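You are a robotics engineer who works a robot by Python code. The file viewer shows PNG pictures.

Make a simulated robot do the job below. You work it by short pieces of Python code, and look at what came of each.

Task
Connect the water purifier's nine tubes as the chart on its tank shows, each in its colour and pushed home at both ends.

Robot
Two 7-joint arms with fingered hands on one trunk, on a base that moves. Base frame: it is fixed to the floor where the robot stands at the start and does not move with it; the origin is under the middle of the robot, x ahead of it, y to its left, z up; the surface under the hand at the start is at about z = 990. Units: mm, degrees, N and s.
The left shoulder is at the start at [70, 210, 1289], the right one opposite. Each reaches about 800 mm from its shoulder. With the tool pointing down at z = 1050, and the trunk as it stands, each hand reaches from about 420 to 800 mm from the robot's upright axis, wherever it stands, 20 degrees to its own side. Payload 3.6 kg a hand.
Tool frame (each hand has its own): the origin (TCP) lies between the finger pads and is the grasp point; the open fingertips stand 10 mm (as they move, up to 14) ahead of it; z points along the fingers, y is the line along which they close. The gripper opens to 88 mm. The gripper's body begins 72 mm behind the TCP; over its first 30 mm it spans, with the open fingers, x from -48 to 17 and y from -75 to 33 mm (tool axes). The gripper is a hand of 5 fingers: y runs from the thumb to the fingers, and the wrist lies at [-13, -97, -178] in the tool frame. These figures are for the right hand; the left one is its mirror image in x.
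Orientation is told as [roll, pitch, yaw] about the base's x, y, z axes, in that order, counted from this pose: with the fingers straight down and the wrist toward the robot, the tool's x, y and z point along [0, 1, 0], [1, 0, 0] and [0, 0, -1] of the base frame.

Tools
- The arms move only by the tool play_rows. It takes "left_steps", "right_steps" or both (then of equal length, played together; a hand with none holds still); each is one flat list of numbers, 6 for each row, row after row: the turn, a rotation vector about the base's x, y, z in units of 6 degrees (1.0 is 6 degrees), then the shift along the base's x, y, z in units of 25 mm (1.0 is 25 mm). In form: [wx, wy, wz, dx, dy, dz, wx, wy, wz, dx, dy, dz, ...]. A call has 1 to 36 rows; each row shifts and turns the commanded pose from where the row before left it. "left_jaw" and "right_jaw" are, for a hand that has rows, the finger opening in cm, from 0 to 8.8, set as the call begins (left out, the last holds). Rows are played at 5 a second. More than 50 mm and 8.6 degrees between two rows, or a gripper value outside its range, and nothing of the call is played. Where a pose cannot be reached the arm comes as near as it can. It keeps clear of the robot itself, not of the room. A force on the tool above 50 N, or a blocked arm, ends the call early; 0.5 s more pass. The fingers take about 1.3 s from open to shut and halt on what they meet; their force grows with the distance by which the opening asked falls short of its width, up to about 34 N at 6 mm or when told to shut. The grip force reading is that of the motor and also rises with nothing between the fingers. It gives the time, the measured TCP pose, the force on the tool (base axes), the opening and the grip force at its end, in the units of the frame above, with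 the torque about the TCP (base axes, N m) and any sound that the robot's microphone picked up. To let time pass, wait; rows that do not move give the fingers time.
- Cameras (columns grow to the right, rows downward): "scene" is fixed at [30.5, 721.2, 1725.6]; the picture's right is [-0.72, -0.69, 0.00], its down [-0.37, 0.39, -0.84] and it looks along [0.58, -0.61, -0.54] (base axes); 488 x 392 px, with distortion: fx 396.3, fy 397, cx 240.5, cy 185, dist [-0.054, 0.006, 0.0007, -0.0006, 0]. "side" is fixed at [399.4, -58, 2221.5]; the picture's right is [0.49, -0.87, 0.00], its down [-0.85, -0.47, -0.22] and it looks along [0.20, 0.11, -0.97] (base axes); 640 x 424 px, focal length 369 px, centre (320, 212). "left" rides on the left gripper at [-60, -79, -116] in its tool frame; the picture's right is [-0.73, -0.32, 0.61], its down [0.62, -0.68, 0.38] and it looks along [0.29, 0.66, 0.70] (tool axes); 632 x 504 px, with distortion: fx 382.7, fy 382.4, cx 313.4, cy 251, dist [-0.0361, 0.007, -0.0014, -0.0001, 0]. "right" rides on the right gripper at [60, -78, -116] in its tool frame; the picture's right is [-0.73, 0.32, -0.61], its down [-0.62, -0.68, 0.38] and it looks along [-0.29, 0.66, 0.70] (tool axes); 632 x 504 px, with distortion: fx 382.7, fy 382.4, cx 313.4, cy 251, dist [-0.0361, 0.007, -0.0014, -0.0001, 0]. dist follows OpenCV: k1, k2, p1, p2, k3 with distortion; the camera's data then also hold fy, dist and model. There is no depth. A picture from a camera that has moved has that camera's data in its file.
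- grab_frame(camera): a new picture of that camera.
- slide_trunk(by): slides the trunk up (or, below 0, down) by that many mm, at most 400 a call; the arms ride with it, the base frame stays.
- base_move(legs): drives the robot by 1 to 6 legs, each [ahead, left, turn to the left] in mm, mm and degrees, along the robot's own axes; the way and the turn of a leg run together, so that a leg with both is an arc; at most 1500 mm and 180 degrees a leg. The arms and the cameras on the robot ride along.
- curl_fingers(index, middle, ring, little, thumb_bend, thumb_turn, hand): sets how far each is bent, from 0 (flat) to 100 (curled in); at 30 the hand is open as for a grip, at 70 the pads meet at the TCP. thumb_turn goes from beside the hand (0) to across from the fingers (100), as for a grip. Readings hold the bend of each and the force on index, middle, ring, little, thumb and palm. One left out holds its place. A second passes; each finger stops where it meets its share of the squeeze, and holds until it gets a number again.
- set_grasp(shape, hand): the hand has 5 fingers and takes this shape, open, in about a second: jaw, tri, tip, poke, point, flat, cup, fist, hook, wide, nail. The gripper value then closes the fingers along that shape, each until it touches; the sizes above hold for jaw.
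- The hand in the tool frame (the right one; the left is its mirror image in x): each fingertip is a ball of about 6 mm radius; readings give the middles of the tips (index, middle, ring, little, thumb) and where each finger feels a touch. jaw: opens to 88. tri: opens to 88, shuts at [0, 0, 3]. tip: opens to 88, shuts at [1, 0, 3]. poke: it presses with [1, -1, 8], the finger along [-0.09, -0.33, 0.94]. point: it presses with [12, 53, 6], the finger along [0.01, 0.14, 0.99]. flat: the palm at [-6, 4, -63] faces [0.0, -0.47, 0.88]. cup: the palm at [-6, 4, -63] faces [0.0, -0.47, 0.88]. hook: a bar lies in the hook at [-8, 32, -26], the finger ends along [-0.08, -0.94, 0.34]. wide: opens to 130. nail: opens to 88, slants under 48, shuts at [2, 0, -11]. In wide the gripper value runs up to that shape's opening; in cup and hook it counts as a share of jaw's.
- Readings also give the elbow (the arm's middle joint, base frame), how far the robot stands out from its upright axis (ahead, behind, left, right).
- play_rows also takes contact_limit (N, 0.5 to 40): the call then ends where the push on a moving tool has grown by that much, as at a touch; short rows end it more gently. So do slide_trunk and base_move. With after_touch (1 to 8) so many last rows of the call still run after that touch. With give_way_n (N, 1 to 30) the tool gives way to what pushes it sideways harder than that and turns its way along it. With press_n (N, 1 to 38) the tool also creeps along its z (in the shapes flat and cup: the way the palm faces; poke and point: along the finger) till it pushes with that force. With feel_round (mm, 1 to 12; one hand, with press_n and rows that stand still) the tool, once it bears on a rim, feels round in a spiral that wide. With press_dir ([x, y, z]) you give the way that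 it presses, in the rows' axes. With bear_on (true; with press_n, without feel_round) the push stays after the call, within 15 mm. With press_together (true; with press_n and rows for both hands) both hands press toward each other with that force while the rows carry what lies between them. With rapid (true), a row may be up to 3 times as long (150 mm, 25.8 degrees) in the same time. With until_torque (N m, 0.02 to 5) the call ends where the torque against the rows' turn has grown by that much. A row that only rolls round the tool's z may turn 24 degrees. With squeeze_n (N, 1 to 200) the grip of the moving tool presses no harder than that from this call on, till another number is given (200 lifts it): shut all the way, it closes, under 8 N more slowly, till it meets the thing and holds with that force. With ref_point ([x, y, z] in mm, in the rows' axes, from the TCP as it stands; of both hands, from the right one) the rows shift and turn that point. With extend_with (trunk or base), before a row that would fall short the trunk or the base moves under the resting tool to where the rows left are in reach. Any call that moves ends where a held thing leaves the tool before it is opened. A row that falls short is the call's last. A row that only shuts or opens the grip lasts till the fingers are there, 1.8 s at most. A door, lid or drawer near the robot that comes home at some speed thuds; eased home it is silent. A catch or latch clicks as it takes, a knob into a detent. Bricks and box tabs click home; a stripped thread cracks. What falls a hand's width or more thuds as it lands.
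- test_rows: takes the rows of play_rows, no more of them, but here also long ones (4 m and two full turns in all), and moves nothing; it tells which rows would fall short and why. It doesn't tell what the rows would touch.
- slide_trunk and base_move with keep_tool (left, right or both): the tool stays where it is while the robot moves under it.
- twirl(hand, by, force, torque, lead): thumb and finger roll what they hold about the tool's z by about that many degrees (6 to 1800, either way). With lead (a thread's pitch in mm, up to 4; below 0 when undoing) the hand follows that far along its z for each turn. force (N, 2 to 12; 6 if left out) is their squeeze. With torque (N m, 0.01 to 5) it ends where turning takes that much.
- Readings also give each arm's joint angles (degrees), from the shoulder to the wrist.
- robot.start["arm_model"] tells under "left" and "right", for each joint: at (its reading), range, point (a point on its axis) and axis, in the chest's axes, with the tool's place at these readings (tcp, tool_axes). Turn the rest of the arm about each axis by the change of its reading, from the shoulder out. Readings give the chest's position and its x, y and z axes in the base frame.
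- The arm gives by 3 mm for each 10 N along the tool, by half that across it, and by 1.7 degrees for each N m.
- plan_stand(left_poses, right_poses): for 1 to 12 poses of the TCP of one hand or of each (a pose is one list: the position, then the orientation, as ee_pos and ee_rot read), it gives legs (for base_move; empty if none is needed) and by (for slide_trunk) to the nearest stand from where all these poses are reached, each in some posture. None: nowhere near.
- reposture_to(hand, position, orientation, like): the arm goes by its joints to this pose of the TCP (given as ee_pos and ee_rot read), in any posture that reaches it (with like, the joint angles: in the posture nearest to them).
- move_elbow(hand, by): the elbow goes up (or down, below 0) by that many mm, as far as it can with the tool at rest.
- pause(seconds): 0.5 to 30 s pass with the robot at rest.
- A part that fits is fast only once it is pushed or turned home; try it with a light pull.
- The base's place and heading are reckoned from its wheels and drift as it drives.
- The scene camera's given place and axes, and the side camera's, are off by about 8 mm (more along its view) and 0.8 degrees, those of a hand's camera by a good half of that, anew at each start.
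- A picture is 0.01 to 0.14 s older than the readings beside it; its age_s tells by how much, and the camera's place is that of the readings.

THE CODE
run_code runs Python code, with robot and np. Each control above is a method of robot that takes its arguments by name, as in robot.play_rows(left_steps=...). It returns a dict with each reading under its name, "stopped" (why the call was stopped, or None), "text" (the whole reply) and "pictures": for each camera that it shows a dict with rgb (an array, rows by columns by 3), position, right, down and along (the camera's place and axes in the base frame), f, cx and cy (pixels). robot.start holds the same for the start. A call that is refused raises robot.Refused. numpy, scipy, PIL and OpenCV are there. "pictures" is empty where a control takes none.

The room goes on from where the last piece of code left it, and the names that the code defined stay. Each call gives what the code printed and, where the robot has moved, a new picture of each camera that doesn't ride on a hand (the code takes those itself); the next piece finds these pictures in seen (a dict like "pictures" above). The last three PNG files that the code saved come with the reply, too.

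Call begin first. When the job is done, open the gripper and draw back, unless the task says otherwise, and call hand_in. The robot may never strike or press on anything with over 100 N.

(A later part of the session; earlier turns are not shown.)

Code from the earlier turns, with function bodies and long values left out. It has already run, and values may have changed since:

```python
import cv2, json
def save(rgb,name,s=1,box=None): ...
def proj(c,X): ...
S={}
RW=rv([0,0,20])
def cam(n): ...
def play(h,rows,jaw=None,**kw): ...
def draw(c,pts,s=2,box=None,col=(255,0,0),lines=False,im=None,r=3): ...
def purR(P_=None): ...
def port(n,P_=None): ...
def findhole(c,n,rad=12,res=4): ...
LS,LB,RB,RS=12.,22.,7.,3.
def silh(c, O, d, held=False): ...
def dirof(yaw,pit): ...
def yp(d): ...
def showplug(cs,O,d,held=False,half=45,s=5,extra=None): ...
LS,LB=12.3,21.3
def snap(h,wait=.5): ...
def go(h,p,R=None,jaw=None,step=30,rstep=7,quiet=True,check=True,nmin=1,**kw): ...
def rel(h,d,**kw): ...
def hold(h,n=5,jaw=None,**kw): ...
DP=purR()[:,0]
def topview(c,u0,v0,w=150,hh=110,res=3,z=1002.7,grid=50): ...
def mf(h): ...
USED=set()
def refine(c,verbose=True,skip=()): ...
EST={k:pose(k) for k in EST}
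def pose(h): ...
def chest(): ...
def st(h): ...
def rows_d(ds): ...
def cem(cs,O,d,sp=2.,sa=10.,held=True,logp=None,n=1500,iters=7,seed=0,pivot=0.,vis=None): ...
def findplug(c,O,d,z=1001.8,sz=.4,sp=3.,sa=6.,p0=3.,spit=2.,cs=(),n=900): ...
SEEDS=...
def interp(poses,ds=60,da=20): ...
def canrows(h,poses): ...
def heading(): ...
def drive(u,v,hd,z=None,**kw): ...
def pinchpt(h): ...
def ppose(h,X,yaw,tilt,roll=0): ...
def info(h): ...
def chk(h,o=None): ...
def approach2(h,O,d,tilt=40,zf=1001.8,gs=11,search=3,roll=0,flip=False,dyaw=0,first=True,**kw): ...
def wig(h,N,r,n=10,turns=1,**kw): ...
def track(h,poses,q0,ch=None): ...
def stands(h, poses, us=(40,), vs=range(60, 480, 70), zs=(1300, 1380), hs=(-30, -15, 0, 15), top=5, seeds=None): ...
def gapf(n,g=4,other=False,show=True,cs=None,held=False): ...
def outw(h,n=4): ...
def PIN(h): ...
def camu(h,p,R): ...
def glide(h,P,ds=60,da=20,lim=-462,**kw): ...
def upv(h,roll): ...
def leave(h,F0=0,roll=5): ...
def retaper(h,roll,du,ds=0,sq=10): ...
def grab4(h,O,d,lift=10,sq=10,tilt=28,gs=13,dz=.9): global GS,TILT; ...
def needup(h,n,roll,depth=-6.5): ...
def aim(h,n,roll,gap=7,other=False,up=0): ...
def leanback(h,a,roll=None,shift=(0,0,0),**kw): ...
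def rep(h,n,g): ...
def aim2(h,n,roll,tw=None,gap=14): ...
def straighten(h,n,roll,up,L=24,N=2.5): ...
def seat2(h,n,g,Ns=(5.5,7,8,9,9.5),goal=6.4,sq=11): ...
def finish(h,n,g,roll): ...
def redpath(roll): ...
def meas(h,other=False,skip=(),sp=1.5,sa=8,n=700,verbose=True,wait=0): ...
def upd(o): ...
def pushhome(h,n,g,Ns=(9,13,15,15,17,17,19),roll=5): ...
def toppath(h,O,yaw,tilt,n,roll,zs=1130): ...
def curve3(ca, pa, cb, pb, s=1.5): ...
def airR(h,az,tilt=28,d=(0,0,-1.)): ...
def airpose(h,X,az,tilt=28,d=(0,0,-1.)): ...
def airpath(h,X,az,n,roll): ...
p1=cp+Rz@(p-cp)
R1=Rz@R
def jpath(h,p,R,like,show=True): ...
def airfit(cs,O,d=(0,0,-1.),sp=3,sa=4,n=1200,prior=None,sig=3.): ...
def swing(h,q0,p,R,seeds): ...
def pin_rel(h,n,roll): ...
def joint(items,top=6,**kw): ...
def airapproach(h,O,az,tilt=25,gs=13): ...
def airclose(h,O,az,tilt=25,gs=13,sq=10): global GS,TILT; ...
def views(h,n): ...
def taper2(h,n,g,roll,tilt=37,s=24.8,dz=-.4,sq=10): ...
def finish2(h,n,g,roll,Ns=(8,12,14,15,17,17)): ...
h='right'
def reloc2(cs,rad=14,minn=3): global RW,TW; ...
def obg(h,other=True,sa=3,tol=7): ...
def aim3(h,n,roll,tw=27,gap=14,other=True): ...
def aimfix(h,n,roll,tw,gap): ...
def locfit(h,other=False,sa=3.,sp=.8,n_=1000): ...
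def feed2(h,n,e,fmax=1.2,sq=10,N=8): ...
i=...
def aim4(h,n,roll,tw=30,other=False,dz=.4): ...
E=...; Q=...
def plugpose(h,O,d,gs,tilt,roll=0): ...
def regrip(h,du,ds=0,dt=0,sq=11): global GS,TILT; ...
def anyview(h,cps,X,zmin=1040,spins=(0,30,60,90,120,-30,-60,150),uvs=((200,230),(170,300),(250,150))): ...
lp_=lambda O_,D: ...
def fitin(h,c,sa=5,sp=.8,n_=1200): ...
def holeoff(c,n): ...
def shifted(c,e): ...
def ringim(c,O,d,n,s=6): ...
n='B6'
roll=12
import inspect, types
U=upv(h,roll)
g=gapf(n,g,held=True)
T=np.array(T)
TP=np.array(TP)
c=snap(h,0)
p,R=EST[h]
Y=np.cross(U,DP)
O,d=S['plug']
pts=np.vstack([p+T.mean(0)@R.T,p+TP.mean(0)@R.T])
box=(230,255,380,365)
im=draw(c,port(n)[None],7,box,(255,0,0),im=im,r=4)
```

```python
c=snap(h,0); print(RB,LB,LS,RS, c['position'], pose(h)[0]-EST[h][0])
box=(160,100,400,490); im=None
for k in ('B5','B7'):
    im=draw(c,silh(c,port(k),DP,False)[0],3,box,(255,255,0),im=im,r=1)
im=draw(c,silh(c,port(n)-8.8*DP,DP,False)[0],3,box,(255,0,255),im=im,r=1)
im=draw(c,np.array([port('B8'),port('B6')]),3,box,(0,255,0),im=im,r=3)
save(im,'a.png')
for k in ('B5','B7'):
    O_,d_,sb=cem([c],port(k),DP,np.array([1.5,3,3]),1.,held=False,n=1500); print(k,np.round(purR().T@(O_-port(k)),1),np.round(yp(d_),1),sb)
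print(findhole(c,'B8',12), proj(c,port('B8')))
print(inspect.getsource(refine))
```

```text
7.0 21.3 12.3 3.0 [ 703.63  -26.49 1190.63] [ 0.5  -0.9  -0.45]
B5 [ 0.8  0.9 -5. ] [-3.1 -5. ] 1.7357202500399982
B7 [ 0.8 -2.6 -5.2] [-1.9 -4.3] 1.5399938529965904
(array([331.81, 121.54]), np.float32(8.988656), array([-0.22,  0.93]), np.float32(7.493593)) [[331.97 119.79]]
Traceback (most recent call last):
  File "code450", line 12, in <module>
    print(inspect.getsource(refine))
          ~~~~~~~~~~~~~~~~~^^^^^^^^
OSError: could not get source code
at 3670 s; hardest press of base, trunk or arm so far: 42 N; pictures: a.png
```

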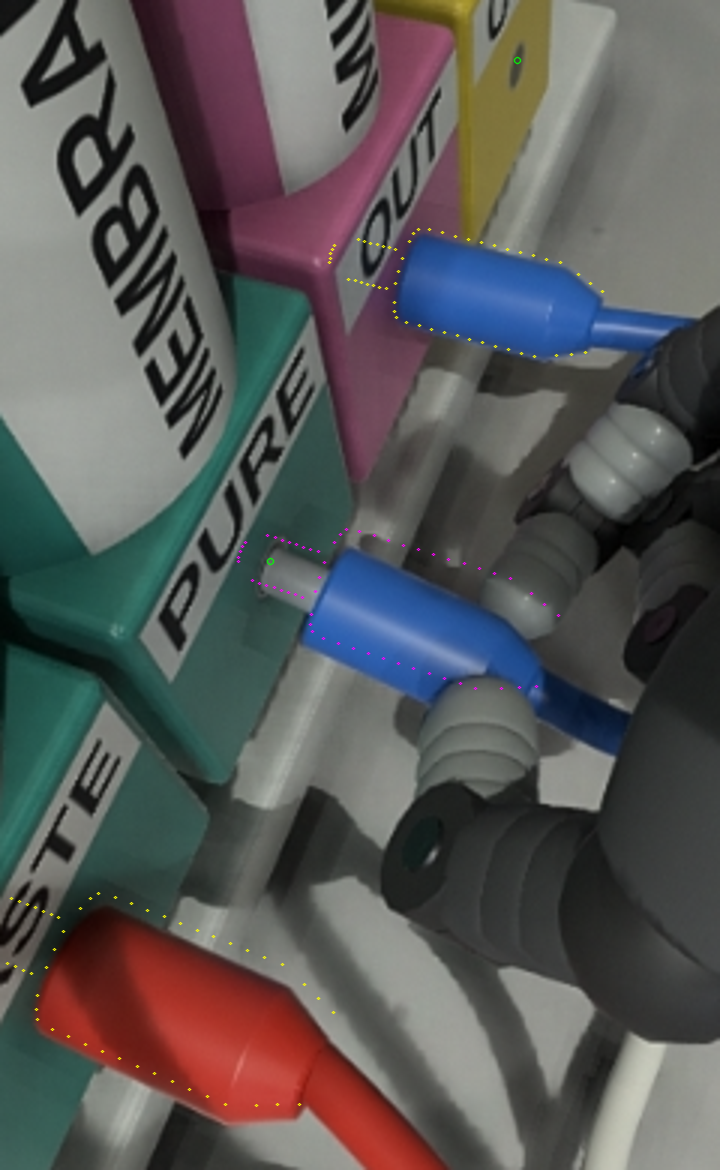

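```python
def tch(h,n,roll,m=5):
    T=[];U=upv(h,roll);Y=np.cross(U,DP)
    for k in range(m):
        hold(h,1); t=S[h+'_touch']
        if t[0] and t[4]: T.append([t[0],t[4]])
    c=snap(h,0); p,R=EST[h]; TP=np.array(S[h+'_fingertips'])[[0,4]]
    f=lambda X:np.round([(p+R@X-port(n))@a for a in (DP,U,Y)],1)
    if T: T=np.mean(T,0); print('   touch',f(T.mean(0)),'w %.1f'%abs(T[0,1]-T[1,1]),'balls',f(TP.mean(0)),'F',np.round(purR().T@mf(h),1),'op',S[h+'_opening']); return f(T.mean(0)),f(TP.mean(0))
    print('   no touch; balls',f(TP.mean(0))); return None,f(TP.mean(0))
o=play(h,rows_d([U*.7]*8)+[[0]*6]*4,press_n=2.5,press_dir=[float(x) for x in RW@DP]); chk(h,o)
tch(h,n,roll); g=gapf(n,g,held=True); views(h,n)
```

```text
touch [-29.9  -2.4   0. ] w 13.1 balls [-31.2   1.8   0.7] F [-0.2 -0.  -1.2] op 6.8
   gap 7.6 [-2.8  0.6] sc 1.72 s 22.8 ff 8.4 8.3
at 3675 s; hardest press of base, trunk or arm so far: 42 N; pictures: scene, side, b.png
```

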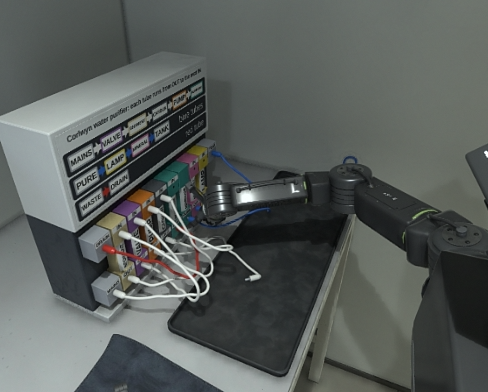

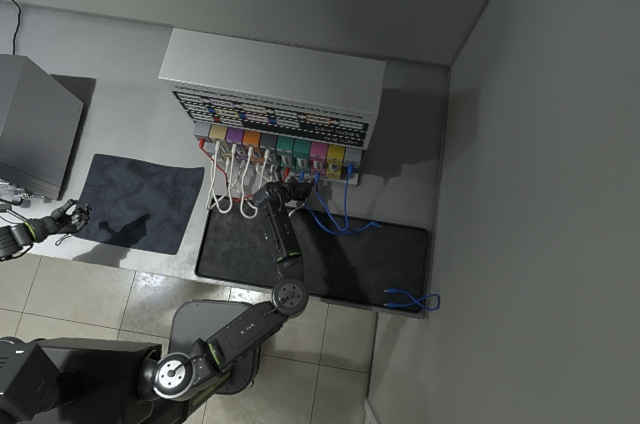

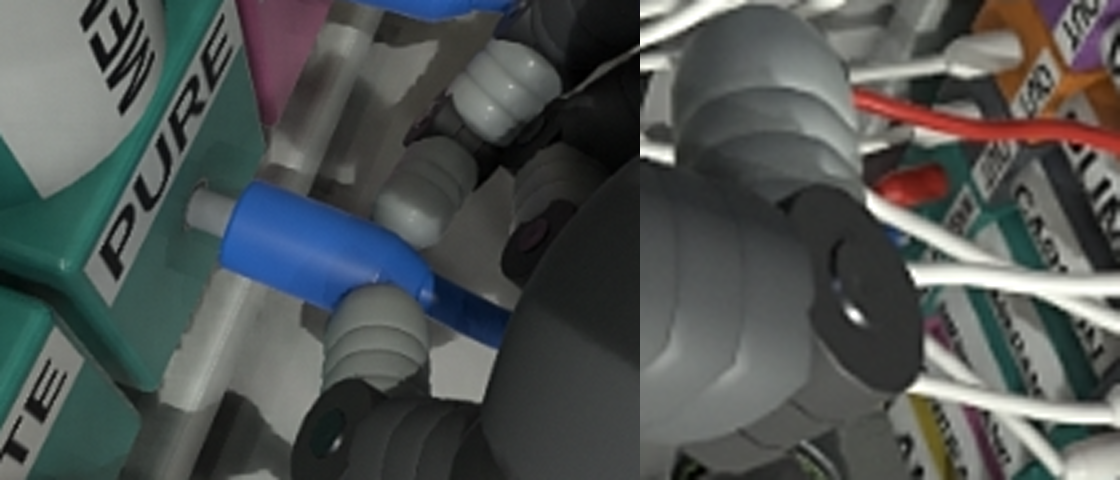

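```python
o=play(h,rows_d([U*.6]*4)+[[0]*6]*6,press_n=3.5,press_dir=[float(x) for x in RW@DP]); chk(h,o)
t,b=tch(h,n,roll); g=gapf(n,g,held=True)
if t is not None and b[1]-t[1]<5.3:
    o=wig(h,5,1.0,squeeze_n=10); chk(h,o); t,b=tch(h,n,roll); g=gapf(n,g,held=True)
views(h,n)
```

```text
touch [-28.9   0.6   1.5] w 12.8 balls [-30.9   4.2   2.4] F [-2.8  0.4 -1.1] op 6.8
   gap 6.3 [-1.3  0.1] sc 1.72 s 24.2 ff 8.6 8.5
   wig adv -0.3 F [-4.5 -0.4 -2. ] []
   touch [-28.8  -0.1   1.4] w 13.2 balls [-30.4   3.6   2.4] F [-4.5 -0.1 -1.4] op 6.8
   gap 5.7 [-1.5 -0.5] sc 1.70 s 23.7 ff 9.2 9.0
at 3683 s; hardest press of base, trunk or arm so far: 42 N; pictures: scene, side, b.png
```

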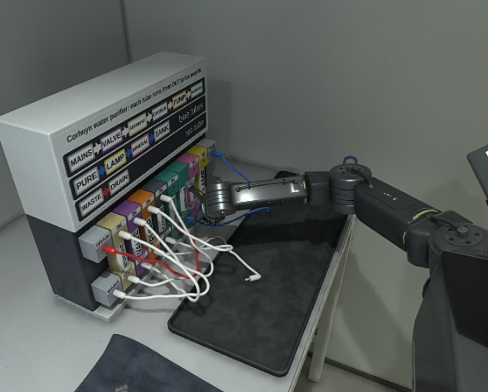

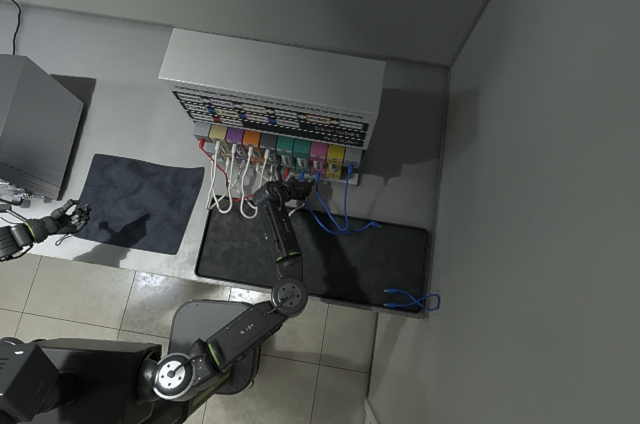

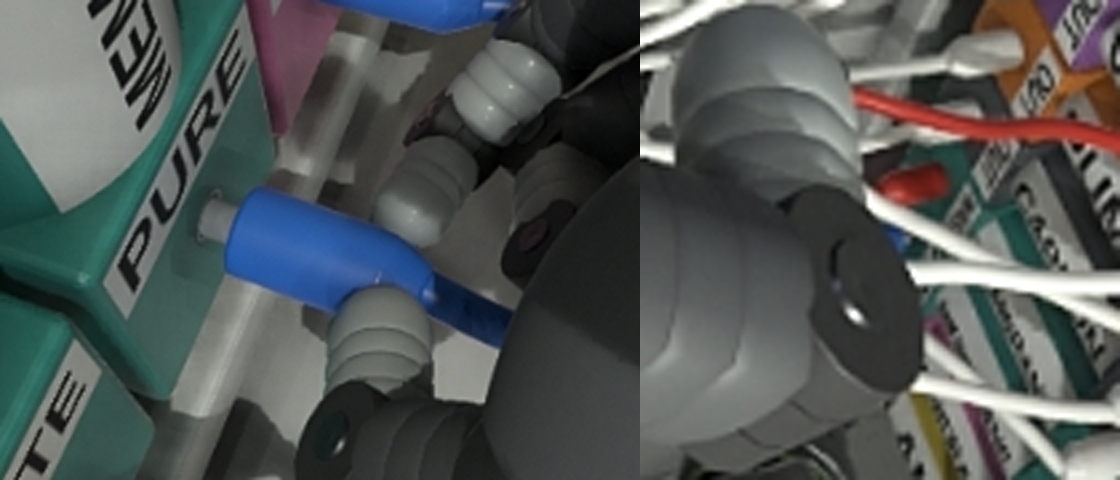

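```python
f=max(0,-mf(h)@DP); play(h,rows_d([-DP*f*.5/3]*3)+[[0]*6]*2); hold(h,5,jaw=2.0); g=gapf(n,g); print(pin_rel(h,n,roll))
snap(h,0); X=port(n)-DP*(g+24.8)-1.2*U+1.0*np.cross(U,DP); e=X-pinchpt(h); print(np.round(e,1))
rel(h,e,step=1.5,contact_limit=3); hold(h,3); F0=mf(h); hold(h,7,jaw=0,squeeze_n=10); w=outw(h,6); print('out',w); t,b=tch(h,n,roll); g=gapf(n,g,held=True); views(h,n)
```

```text
gap 6.3 [-0.9  3.6] sc 1.63 s 24.1 ff 0.1 0.1
[-29.4   4.9   0.3]
[-0.7  1.8 -5.3]
out 5.233576959523898
   touch [-26.2  -3.9   0.3] w 13.2 balls [-30.3  -1.2   0.6] F [-2.9 -1.6 -0.1] op 5.8
   gap 6.4 [-1.7  4.4] sc 1.71 s 24.0 ff 10.2 8.5
at 3693 s; hardest press of base, trunk or arm so far: 42 N; pictures: scene, side, b.png
```

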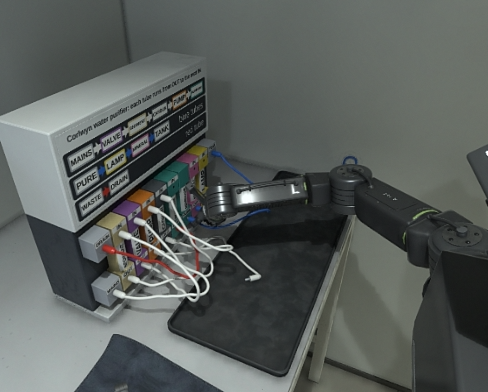

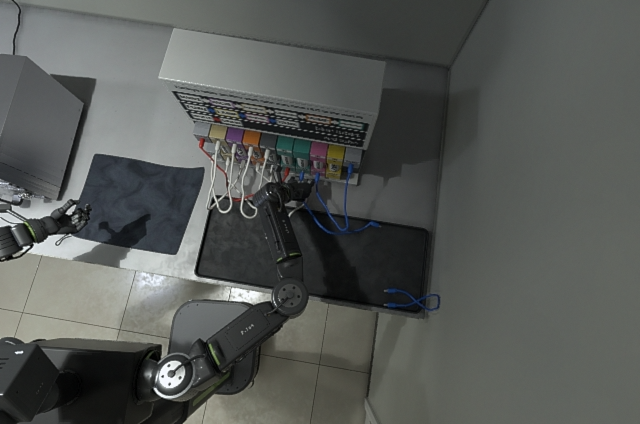

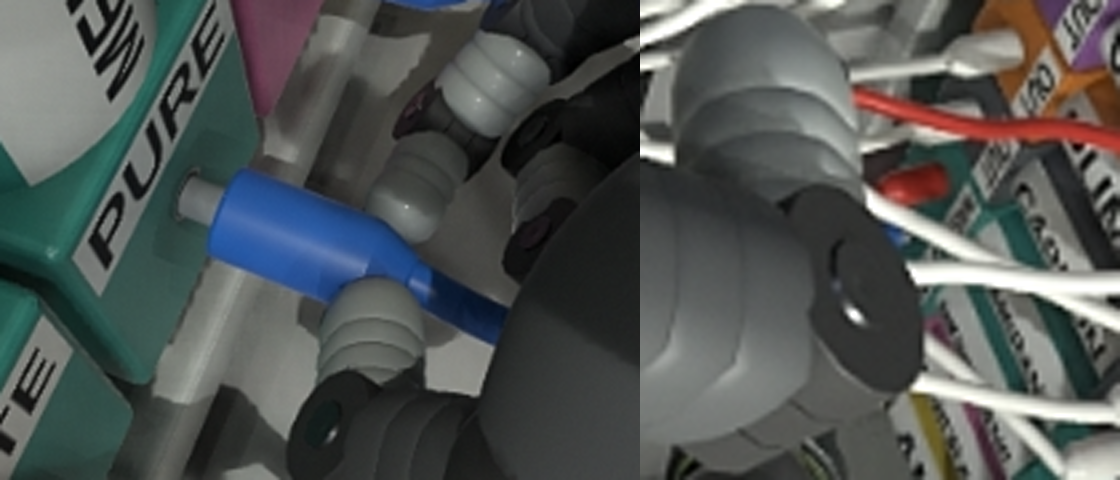

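```python
w,F0=retaper(h,roll,-2.7,-.3); t,b=tch(h,n,roll); g=gapf(n,g,held=True); views(h,n)
```

```text
bend [74.0, 100.0] [50.0, 100.0] I [4.2, 9.0, -9.9] M [-6.7, -2.1, -49.0] T [1.8, -11.7, -11.5] ff [9.8, 0.0, 7.4] touch [[6.3, 4.5, -6.8], [5.5, -7.8, -8.1]]
   out 2.0537306503141703 F [-2.8 -1.  -0.4]
   touch [-28.2  -3.8   1.1] w 12.8 balls [-32.   -2.6   0.9] F [-3.  -1.9  0.5] op 7.6
   gap 6.7 [-2.5  2.8] sc 1.70 s 24.7 ff 9.8 7.5
at 3703 s; hardest press of base, trunk or arm so far: 42 N; pictures: scene, side, b.png
```

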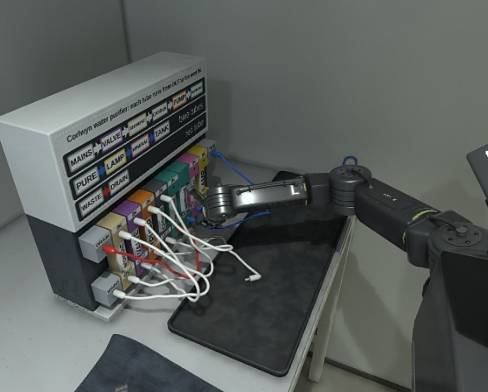

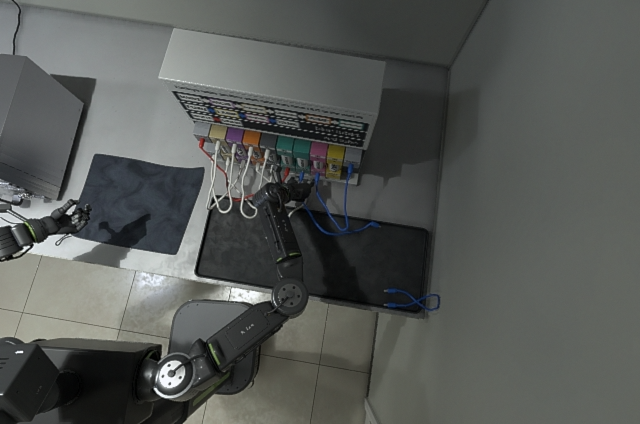

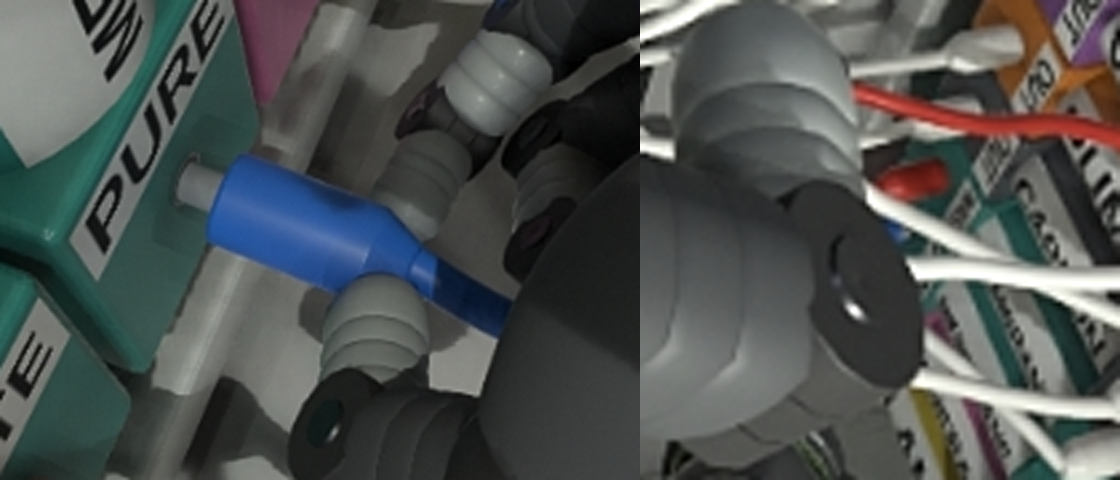

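```python
o=play(h,rows_d([U*.6]*5)+[[0]*6]*4,press_n=4,press_dir=[float(x) for x in RW@DP]); chk(h,o); t,b=tch(h,n,roll,3); g=gapf(n,g,held=True)
g,ok=pushhome(h,n,g,Ns=(8,12,14,15)); t,b=tch(h,n,roll,3); views(h,n)
```

```text
touch [-27.1  -2.    1.4] w 13.1 balls [-31.1  -0.7   1.4] F [-2.  -0.8 -1.6] op 6.9
   gap 6.1 [-1.9  0.5] sc 1.72 s 24.7 ff 9.9 7.8
   wig adv 1.3 F [-7.3 -1.7 -2. ] []
   gap 4.7 [-0.8  0.1] sc 1.74 s 24.3 ff 13.1 10.6
   wig adv 3.5 F [-11.   -2.6  -2.7] []
   gap 3.2 [0.3 1.7] sc 1.71 s 23.0 ff 14.0 12.0
HEARD snap
   wig adv 3.9 F [-12.   -3.3  -2.9] []
   gap -0.1 [-0.5  1. ] sc 1.66 s 21.9 ff 14.5 12.1
HOME B6 gap -0.1
   touch [-18.6  -0.7  -0.2] w 13.7 balls [-22.3   0.1  -0.4] F [-12.4  -3.4  -2.8] op 6.9
at 3718 s; hardest press of base, trunk or arm so far: 42 N; pictures: scene, side, b.png
```

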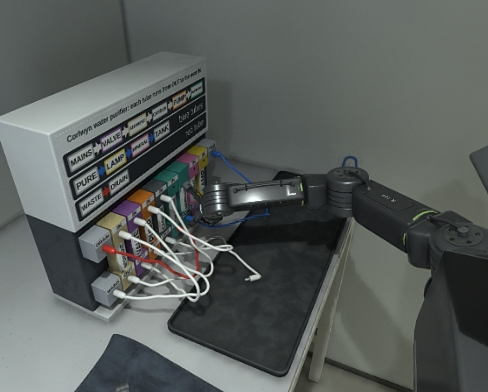

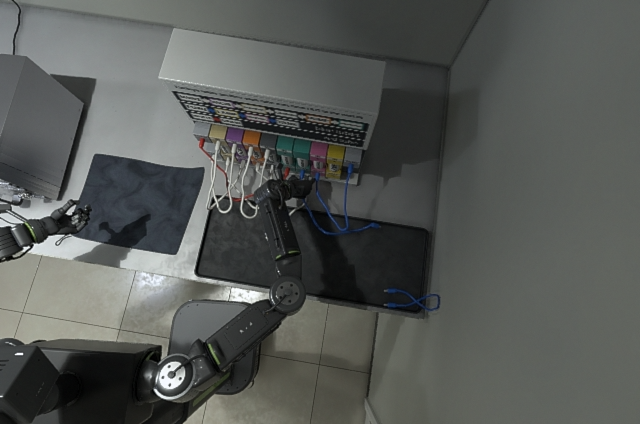

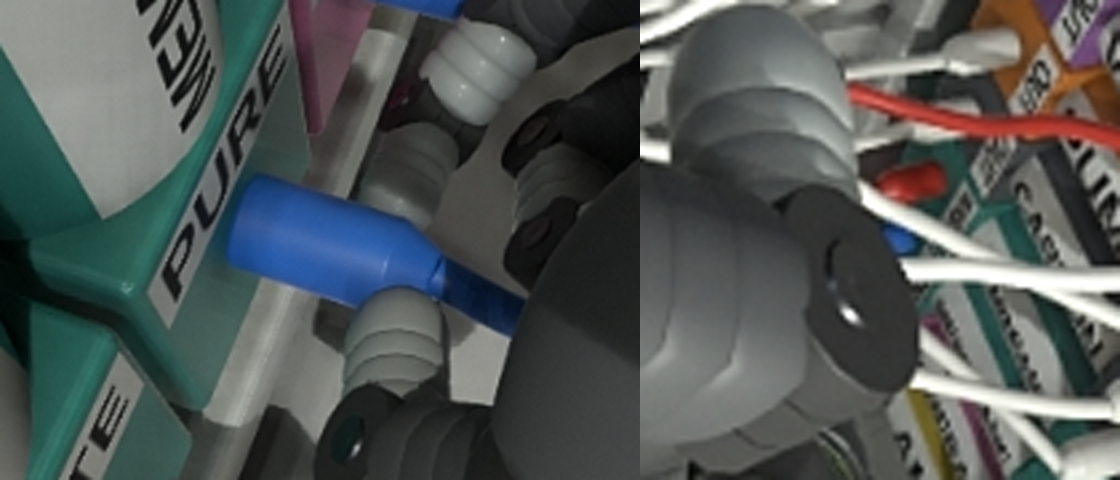

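```python
leave(h,F0,roll); g=gapf(n,0.); print(sorted(USED))
p,R=EST[h]; go(h,p+[-45,0,45],R,step=12,contact_limit=5); p,R=EST[h]; go(h,p+[-60,-20,70],R,step=20); c=snap(h); st(h)
save(c['rgb'],'a.png',1.6); save(topview(cam('side'),560,-200,w=340,hh=230,res=1.6),'b.png')
```

```text
gap 0.0 [1.3 4. ] sc 1.60 s 36.2 ff 0.0 0.1
['B0', 'B1', 'B2', 'B3', 'B4', 'B5', 'B6', 'B7', 'T0', 'T1', 'T2', 'T3', 'T4', 'T9']
right p [ 614.06 -102.59 1187.  ] q [ 132.   74. -131.  110.   58.  -81.  149.] elb [ 245. -185. 1350.] F [ 0.02 -0.54 -1.4 ] open 22.4 grip 0.1
at 3729 s; hardest press of base, trunk or arm so far: 42 N; pictures: scene, side, a.png, b.png
```

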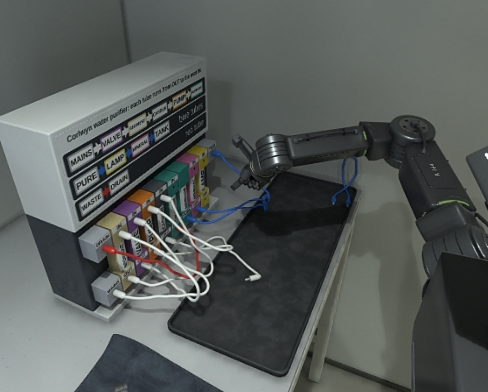

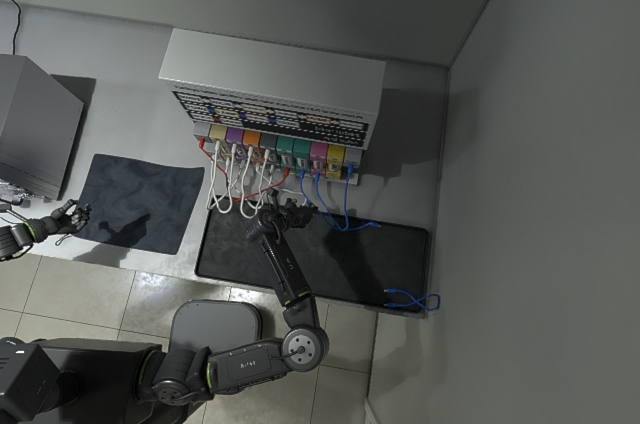

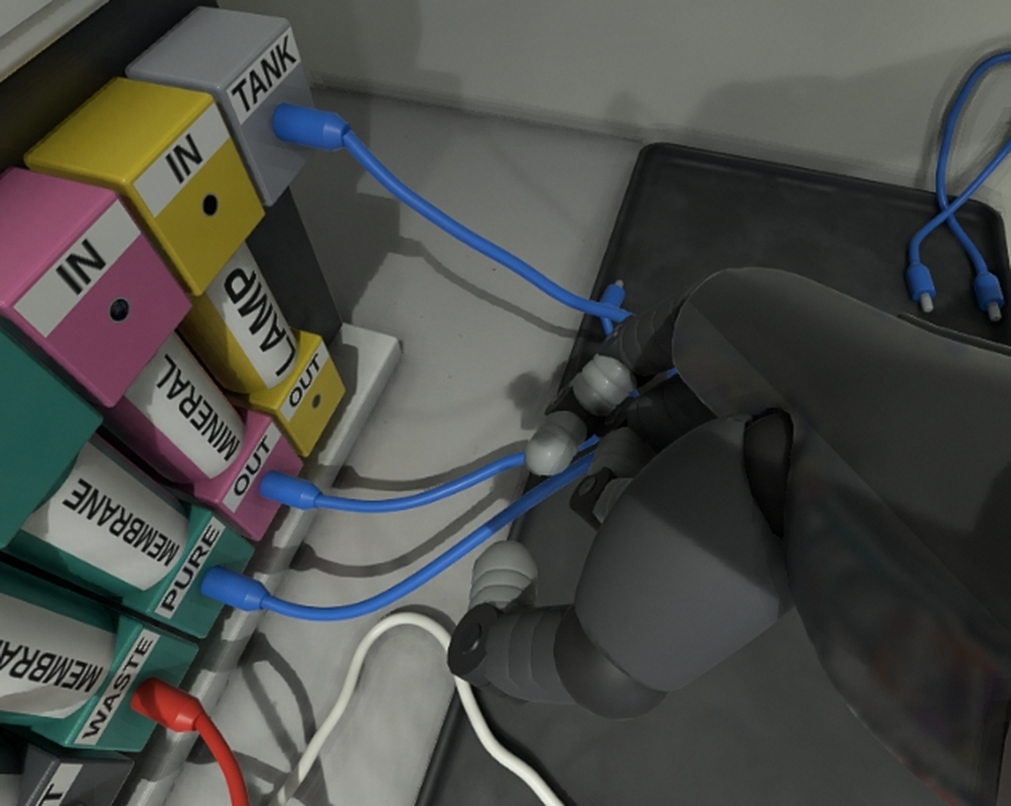

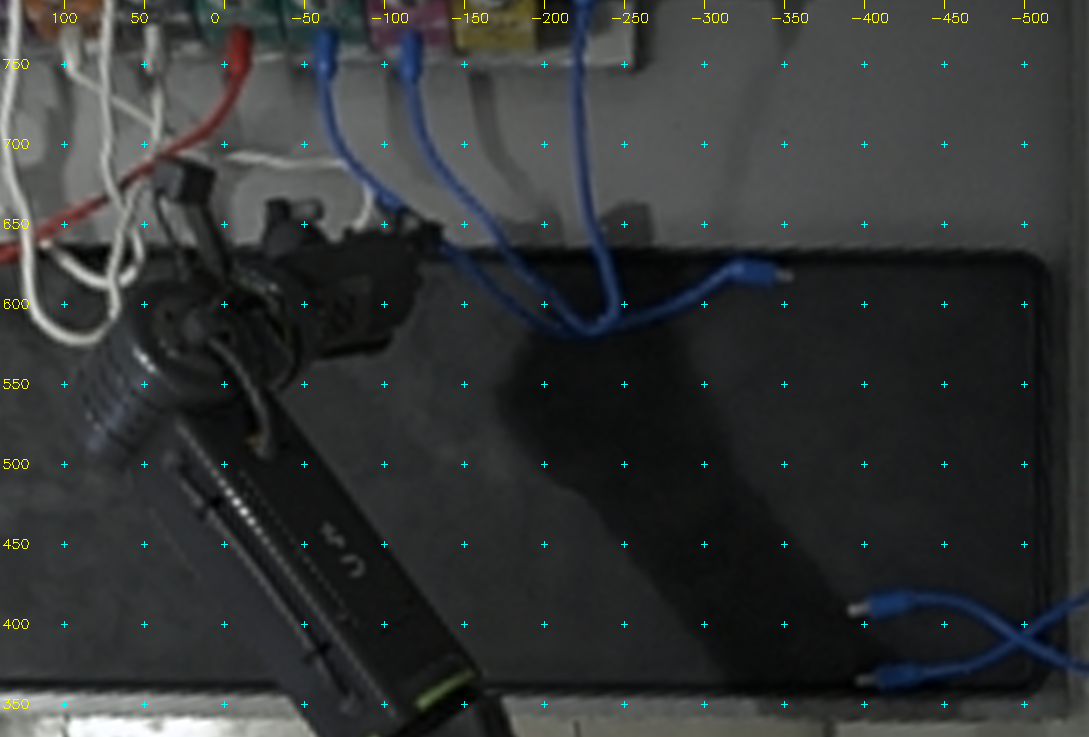

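```python
h='right'
Ob=np.array([410,-404,1001.8]); db=dirof(96,0)
for tl in (-12,-5,5):
    P=[ppose(h,Ob-13*db+[0,0,90],96,tl),ppose(h,Ob-13*db,96,tl),ppose(h,[430,-300,1015],90,tl),ppose(h,[460,-220,1015],60,tl)]
    print(tl,stands(h,interp(P),vs=range(60,380,40),zs=(1260,1307,1350),hs=(-20,-10,0,5),top=5,seeds=list(SEEDS)+[[60,82,-75,110,55,-50,30]]))
print(chest()[0],heading()); print(EST['left'][0])
```

```text
-12 [(24, 40, 300, 1350, -10), (23, 40, 300, 1350, -20), (21, 40, 340, 1307, -10), (20, 40, 340, 1260, -10), (20, 40, 300, 1307, -10)]
-5 [(28, 40, 300, 1350, -10), (26, 40, 300, 1307, -10), (26, 40, 260, 1350, -10), (25, 40, 260, 1350, -20), (23, 40, 300, 1307, -20)]
5 [(-1, 40, 300, 1307, 5), (-1, 40, 300, 1307, 0), (-1, 40, 300, 1260, 5), (-1, 40, 300, 1260, 0), (-1, 40, 300, 1260, -10)]
[  40.89  300.96 1296.8 ] 5.175964775657091
[ 506.28  471.3  1240.41]
at 3729 s; hardest press of base, trunk or arm so far: 42 N; pictures: none, as the robot has not moved
```

```python
p,R=EST[h]; go(h,p+[-70,20,50],R,step=25)
drive(41,300,-10,contact_limit=15); st(h)
tl=-8
P=[ppose(h,Ob-13*db+[0,0,90],96,tl),ppose(h,Ob-13*db,96,tl),ppose(h,[430,-300,1015],90,tl),ppose(h,[460,-220,1015],60,tl)]
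w,Q,E=track(h,interp(P),list(SEEDS)+[[60,82,-75,110,55,-50,30]]); print(np.round(w)); i=w.argmax(); print(np.round(Q[:,i]),np.round(E[:,i]))
p1,R1=ppose(h,[430,-280,1180],90,tl); print(canrows(h,[(p1,R1)]+P)); q1=jpath(h,p1,R1,Q[0,i])
```

```text
Traceback (most recent call last):
  File "code458", line 2, in <module>
    p,R=EST[h]; go(h,p+[-70,20,50],R,step=25)
                ~~^^^^^^^^^^^^^^^^^^^^^^^^^^^
RuntimeError: NOT REACHABLE right hand would fall short: row 1, 2 (row 1: joint 3, 6 at its end (1 is at the shoulder); short by 18.0 mm and 0.0 degrees; another posture of the arm reaches the last pose; with extend_with the robot looks for a place from which the rows are in reach)
at 3729 s; hardest press of base, trunk or arm so far: 42 N; pictures: scene, side
```

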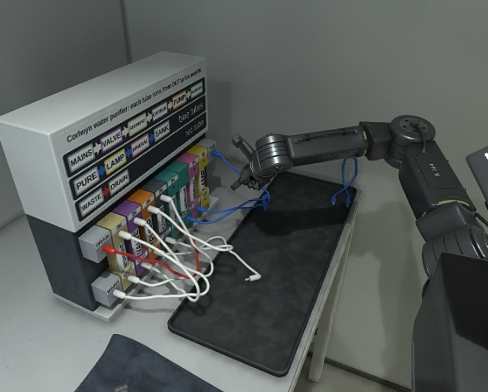

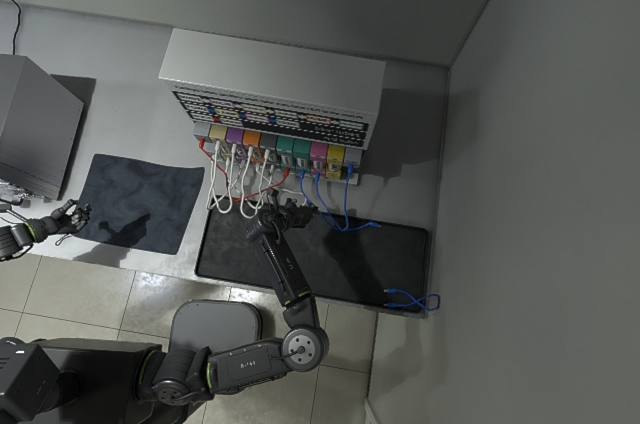

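```python
drive(41,300,-10,contact_limit=15); st(h)
tl=-8
P=[ppose(h,Ob-13*db+[0,0,90],96,tl),ppose(h,Ob-13*db,96,tl),ppose(h,[430,-300,1015],90,tl),ppose(h,[460,-220,1015],60,tl)]
w,Q,E=track(h,interp(P),list(SEEDS)+[[60,82,-75,110,55,-50,30]]); print(np.round(w)); i=w.argmax(); print(np.round(Q[:,i]),np.round(E[:,i]))
p1,R1=ppose(h,[450,-280,1170],80,tl); print(canrows(h,[(p1,R1)]+P)); q1=jpath(h,p1,R1,Q[0,i])
```

```text
chest [  40.54  298.75 1296.2 ] heading -9.8
right p [ 490.87 -236.53 1186.7 ] q [ 132.   74. -131.  110.   58.  -81.  149.] elb [ 113. -217. 1354.] F [ 0.16 -0.16  0.6 ] open 22.4 grip 0.1
[-163. -166. -157. -175.   18.   23.  -72.   20.   16.   21.   21.]
[[ 84.  81. -91.  56. 116. -53. -53.]
 [ 77.  79. -91.  53. 123. -47. -58.]
 [ 68.  76. -88.  49. 130. -43. -64.]
 [ 71.  83. -92.  72. 110. -34. -37.]
 [ 73.  86. -93.  89.  86. -33.  -8.]
 [ 73.  84. -92.  99.  56. -42.  35.]
 [ 73.  78. -91. 105.  44. -58.  62.]] [[  95. -227. 1288.]
 [ 103. -226. 1276.]
 [ 116. -223. 1258.]
 [  79. -227. 1275.]
 [  65. -228. 1281.]
 [  77. -228. 1277.]
 [ 108. -225. 1269.]]
(True, 'every row is in reach')
margin [19.] [ 94.  86. -86.  97.  77. -62.  11.]
  tcp [ 489. -236. 1189.] wrist [ 393. -140. 1340.] elbow [ 112. -220. 1353.]
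  tcp [ 488. -227. 1174.] wrist [ 394. -154. 1338.] elbow [ 109. -223. 1340.]
  tcp [ 484. -225. 1164.] wrist [ 392. -172. 1337.] elbow [ 104. -225. 1329.]
  tcp [ 476. -229. 1158.] wrist [ 387. -191. 1335.] elbow [  97. -226. 1319.]
  tcp [ 468. -241. 1155.] wrist [ 379. -211. 1335.] elbow [  88. -227. 1311.]
  tcp [ 458. -259. 1156.] wrist [ 369. -233. 1336.] elbow [  78. -228. 1305.]
  tcp [ 450. -284. 1160.] wrist [ 356. -255. 1338.] elbow [  67. -228. 1301.]
at 3731 s; hardest press of base, trunk or arm so far: 42 N; pictures: scene, side
```

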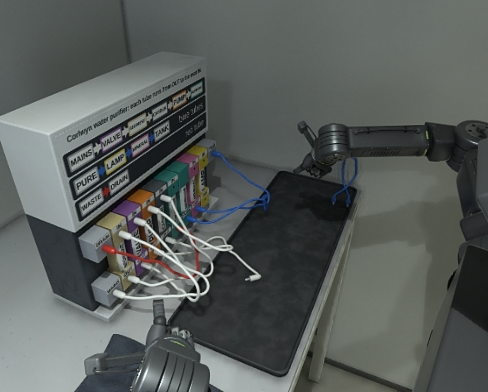

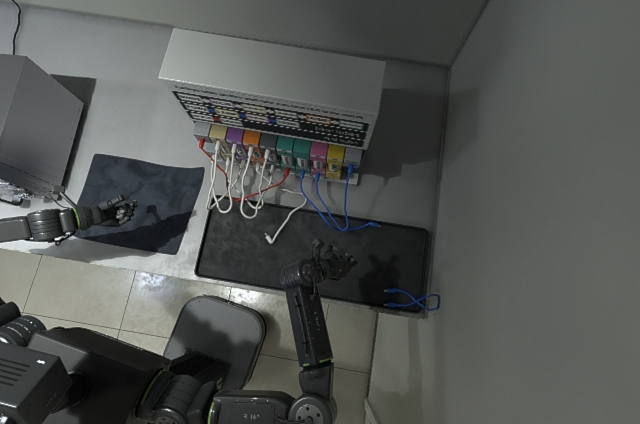

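```python
c0=snap(h); reloc2([c0],minn=2)
glide(h,[(p1,R1),P[0]]); c=snap(h); st(h)
save(draw(c,np.array([Ob,Ob-20*db]),1.6,None,(255,0,0)),'a.png'); save(topview(c,420,-420,w=120,hh=90,res=4),'b.png')
```

```text
reloc2: too few []
right p [ 412.3 -421.  1082.2] q [ 110.   80. -125.   56.  126.  -49.  -56.] elb [  94. -224. 1309.] F [ 0.22  0.03 -0.7 ] open 22.4 grip 0.0
at 3744 s; hardest press of base, trunk or arm so far: 42 N; pictures: scene, side, a.png, b.png
```

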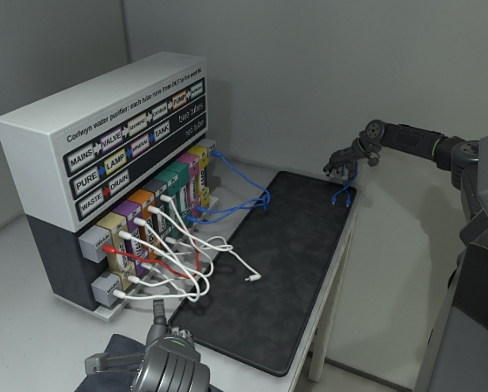

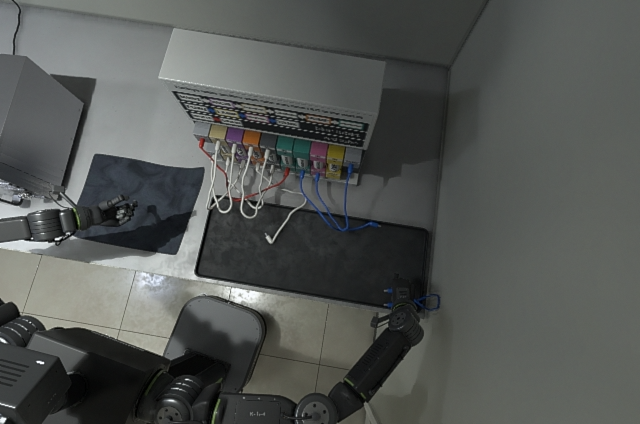

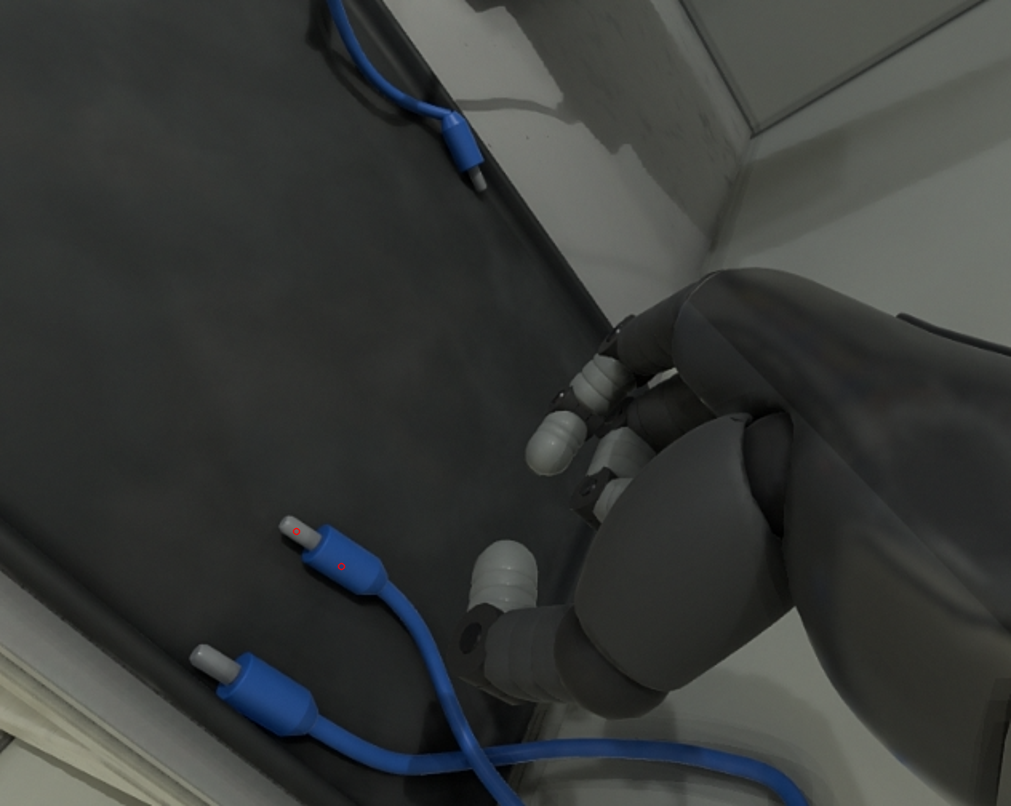

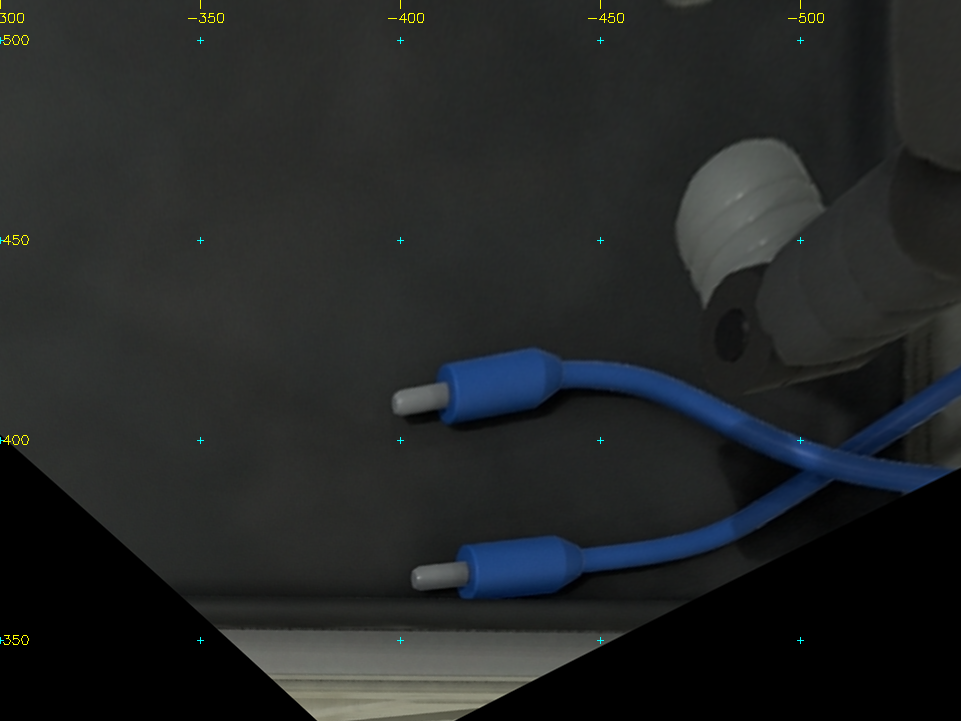

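```python
O,d,sb=findplug(c,[411,-411,1002.3],dirof(100,2.5),sp=2.5)
hold(h,3,jaw=2.0,squeeze_n=20)
O,d,im=approach2(h,O,d,tilt=-6,gs=12,search=1.5,first=False); save(im,'a.png'); st(h); print(np.round(pinchpt(h)-(O-12*d),1))
```

```text
plug [ 411.92 -411.48 1001.67] [100.7   1.1] score 2.15
  plug [ 411.61 -411.51 1001.48] [101.1  -0.5] score 1.87
  touch 2.3 [1.4, 0.0, 0.1, 0.0, 1.8, 0.1] [[4.8, 12.9, -3.4], None, None, None, [0.1, -41.4, -12.8]] z 1000.7
  plug [ 412.18 -411.33 1001.55] [99.9 -0.5] score 2.00
right p [ 414.47 -425.05  990.7 ] q [  76.   70. -104.   36.  146.  -50.  -79.] elb [ 147. -216. 1260.] F [ 1.97 -1.02  3.4 ] open 19.8 grip 0.1
[-0.4  0.1 -0.4]
at 3754 s; hardest press of base, trunk or arm so far: 42 N; pictures: scene, side, a.png
```

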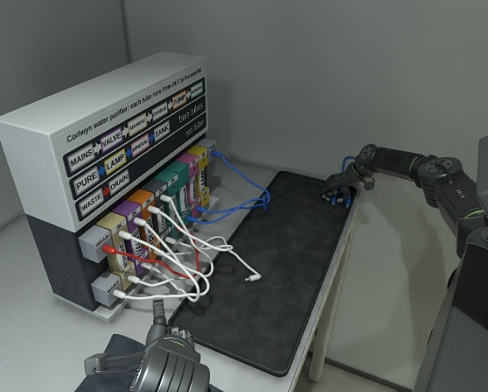

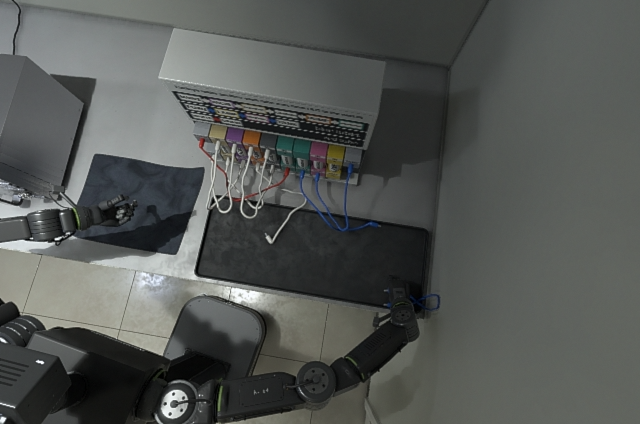

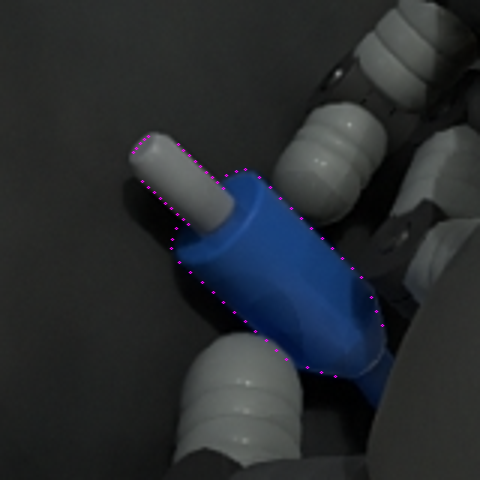

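```python
O,d,cs=grab4(h,O,d,lift=10,sq=10,tilt=-6,gs=12); save(showplug(cs,O,d,True),'a.png'); info(h); save(cs[0]['rgb'],'b.png',1.4)
```

```text
z 1003.3 axis 1001.7 [0.1, 0.0, 0.0, 0.0, 0.7]
   ff [8.5, 0.0, 0.1, 0.0, 8.4] op 8.4
  t3759 tip [ 408.5 -396.9 1014.4] yp [95.5  1. ] tilt -7.0 side 5.3 s 14.3 out -0.3 sc 1.91 ff 8.7 0.1 8.7 op 8.3
   bend [74.0, 100.0] [50.0, 100.0] I [2.2, 9.0, -10.1] M [-6.9, -1.6, -49.2] T [2.1, -12.9, -11.2] ff [8.7, 0.1, 8.7] touch [[1.5, 4.9, -9.6], [2.0, -8.7, -11.4]]
at 3759 s; hardest press of base, trunk or arm so far: 42 N; pictures: scene, side, a.png, b.png
```

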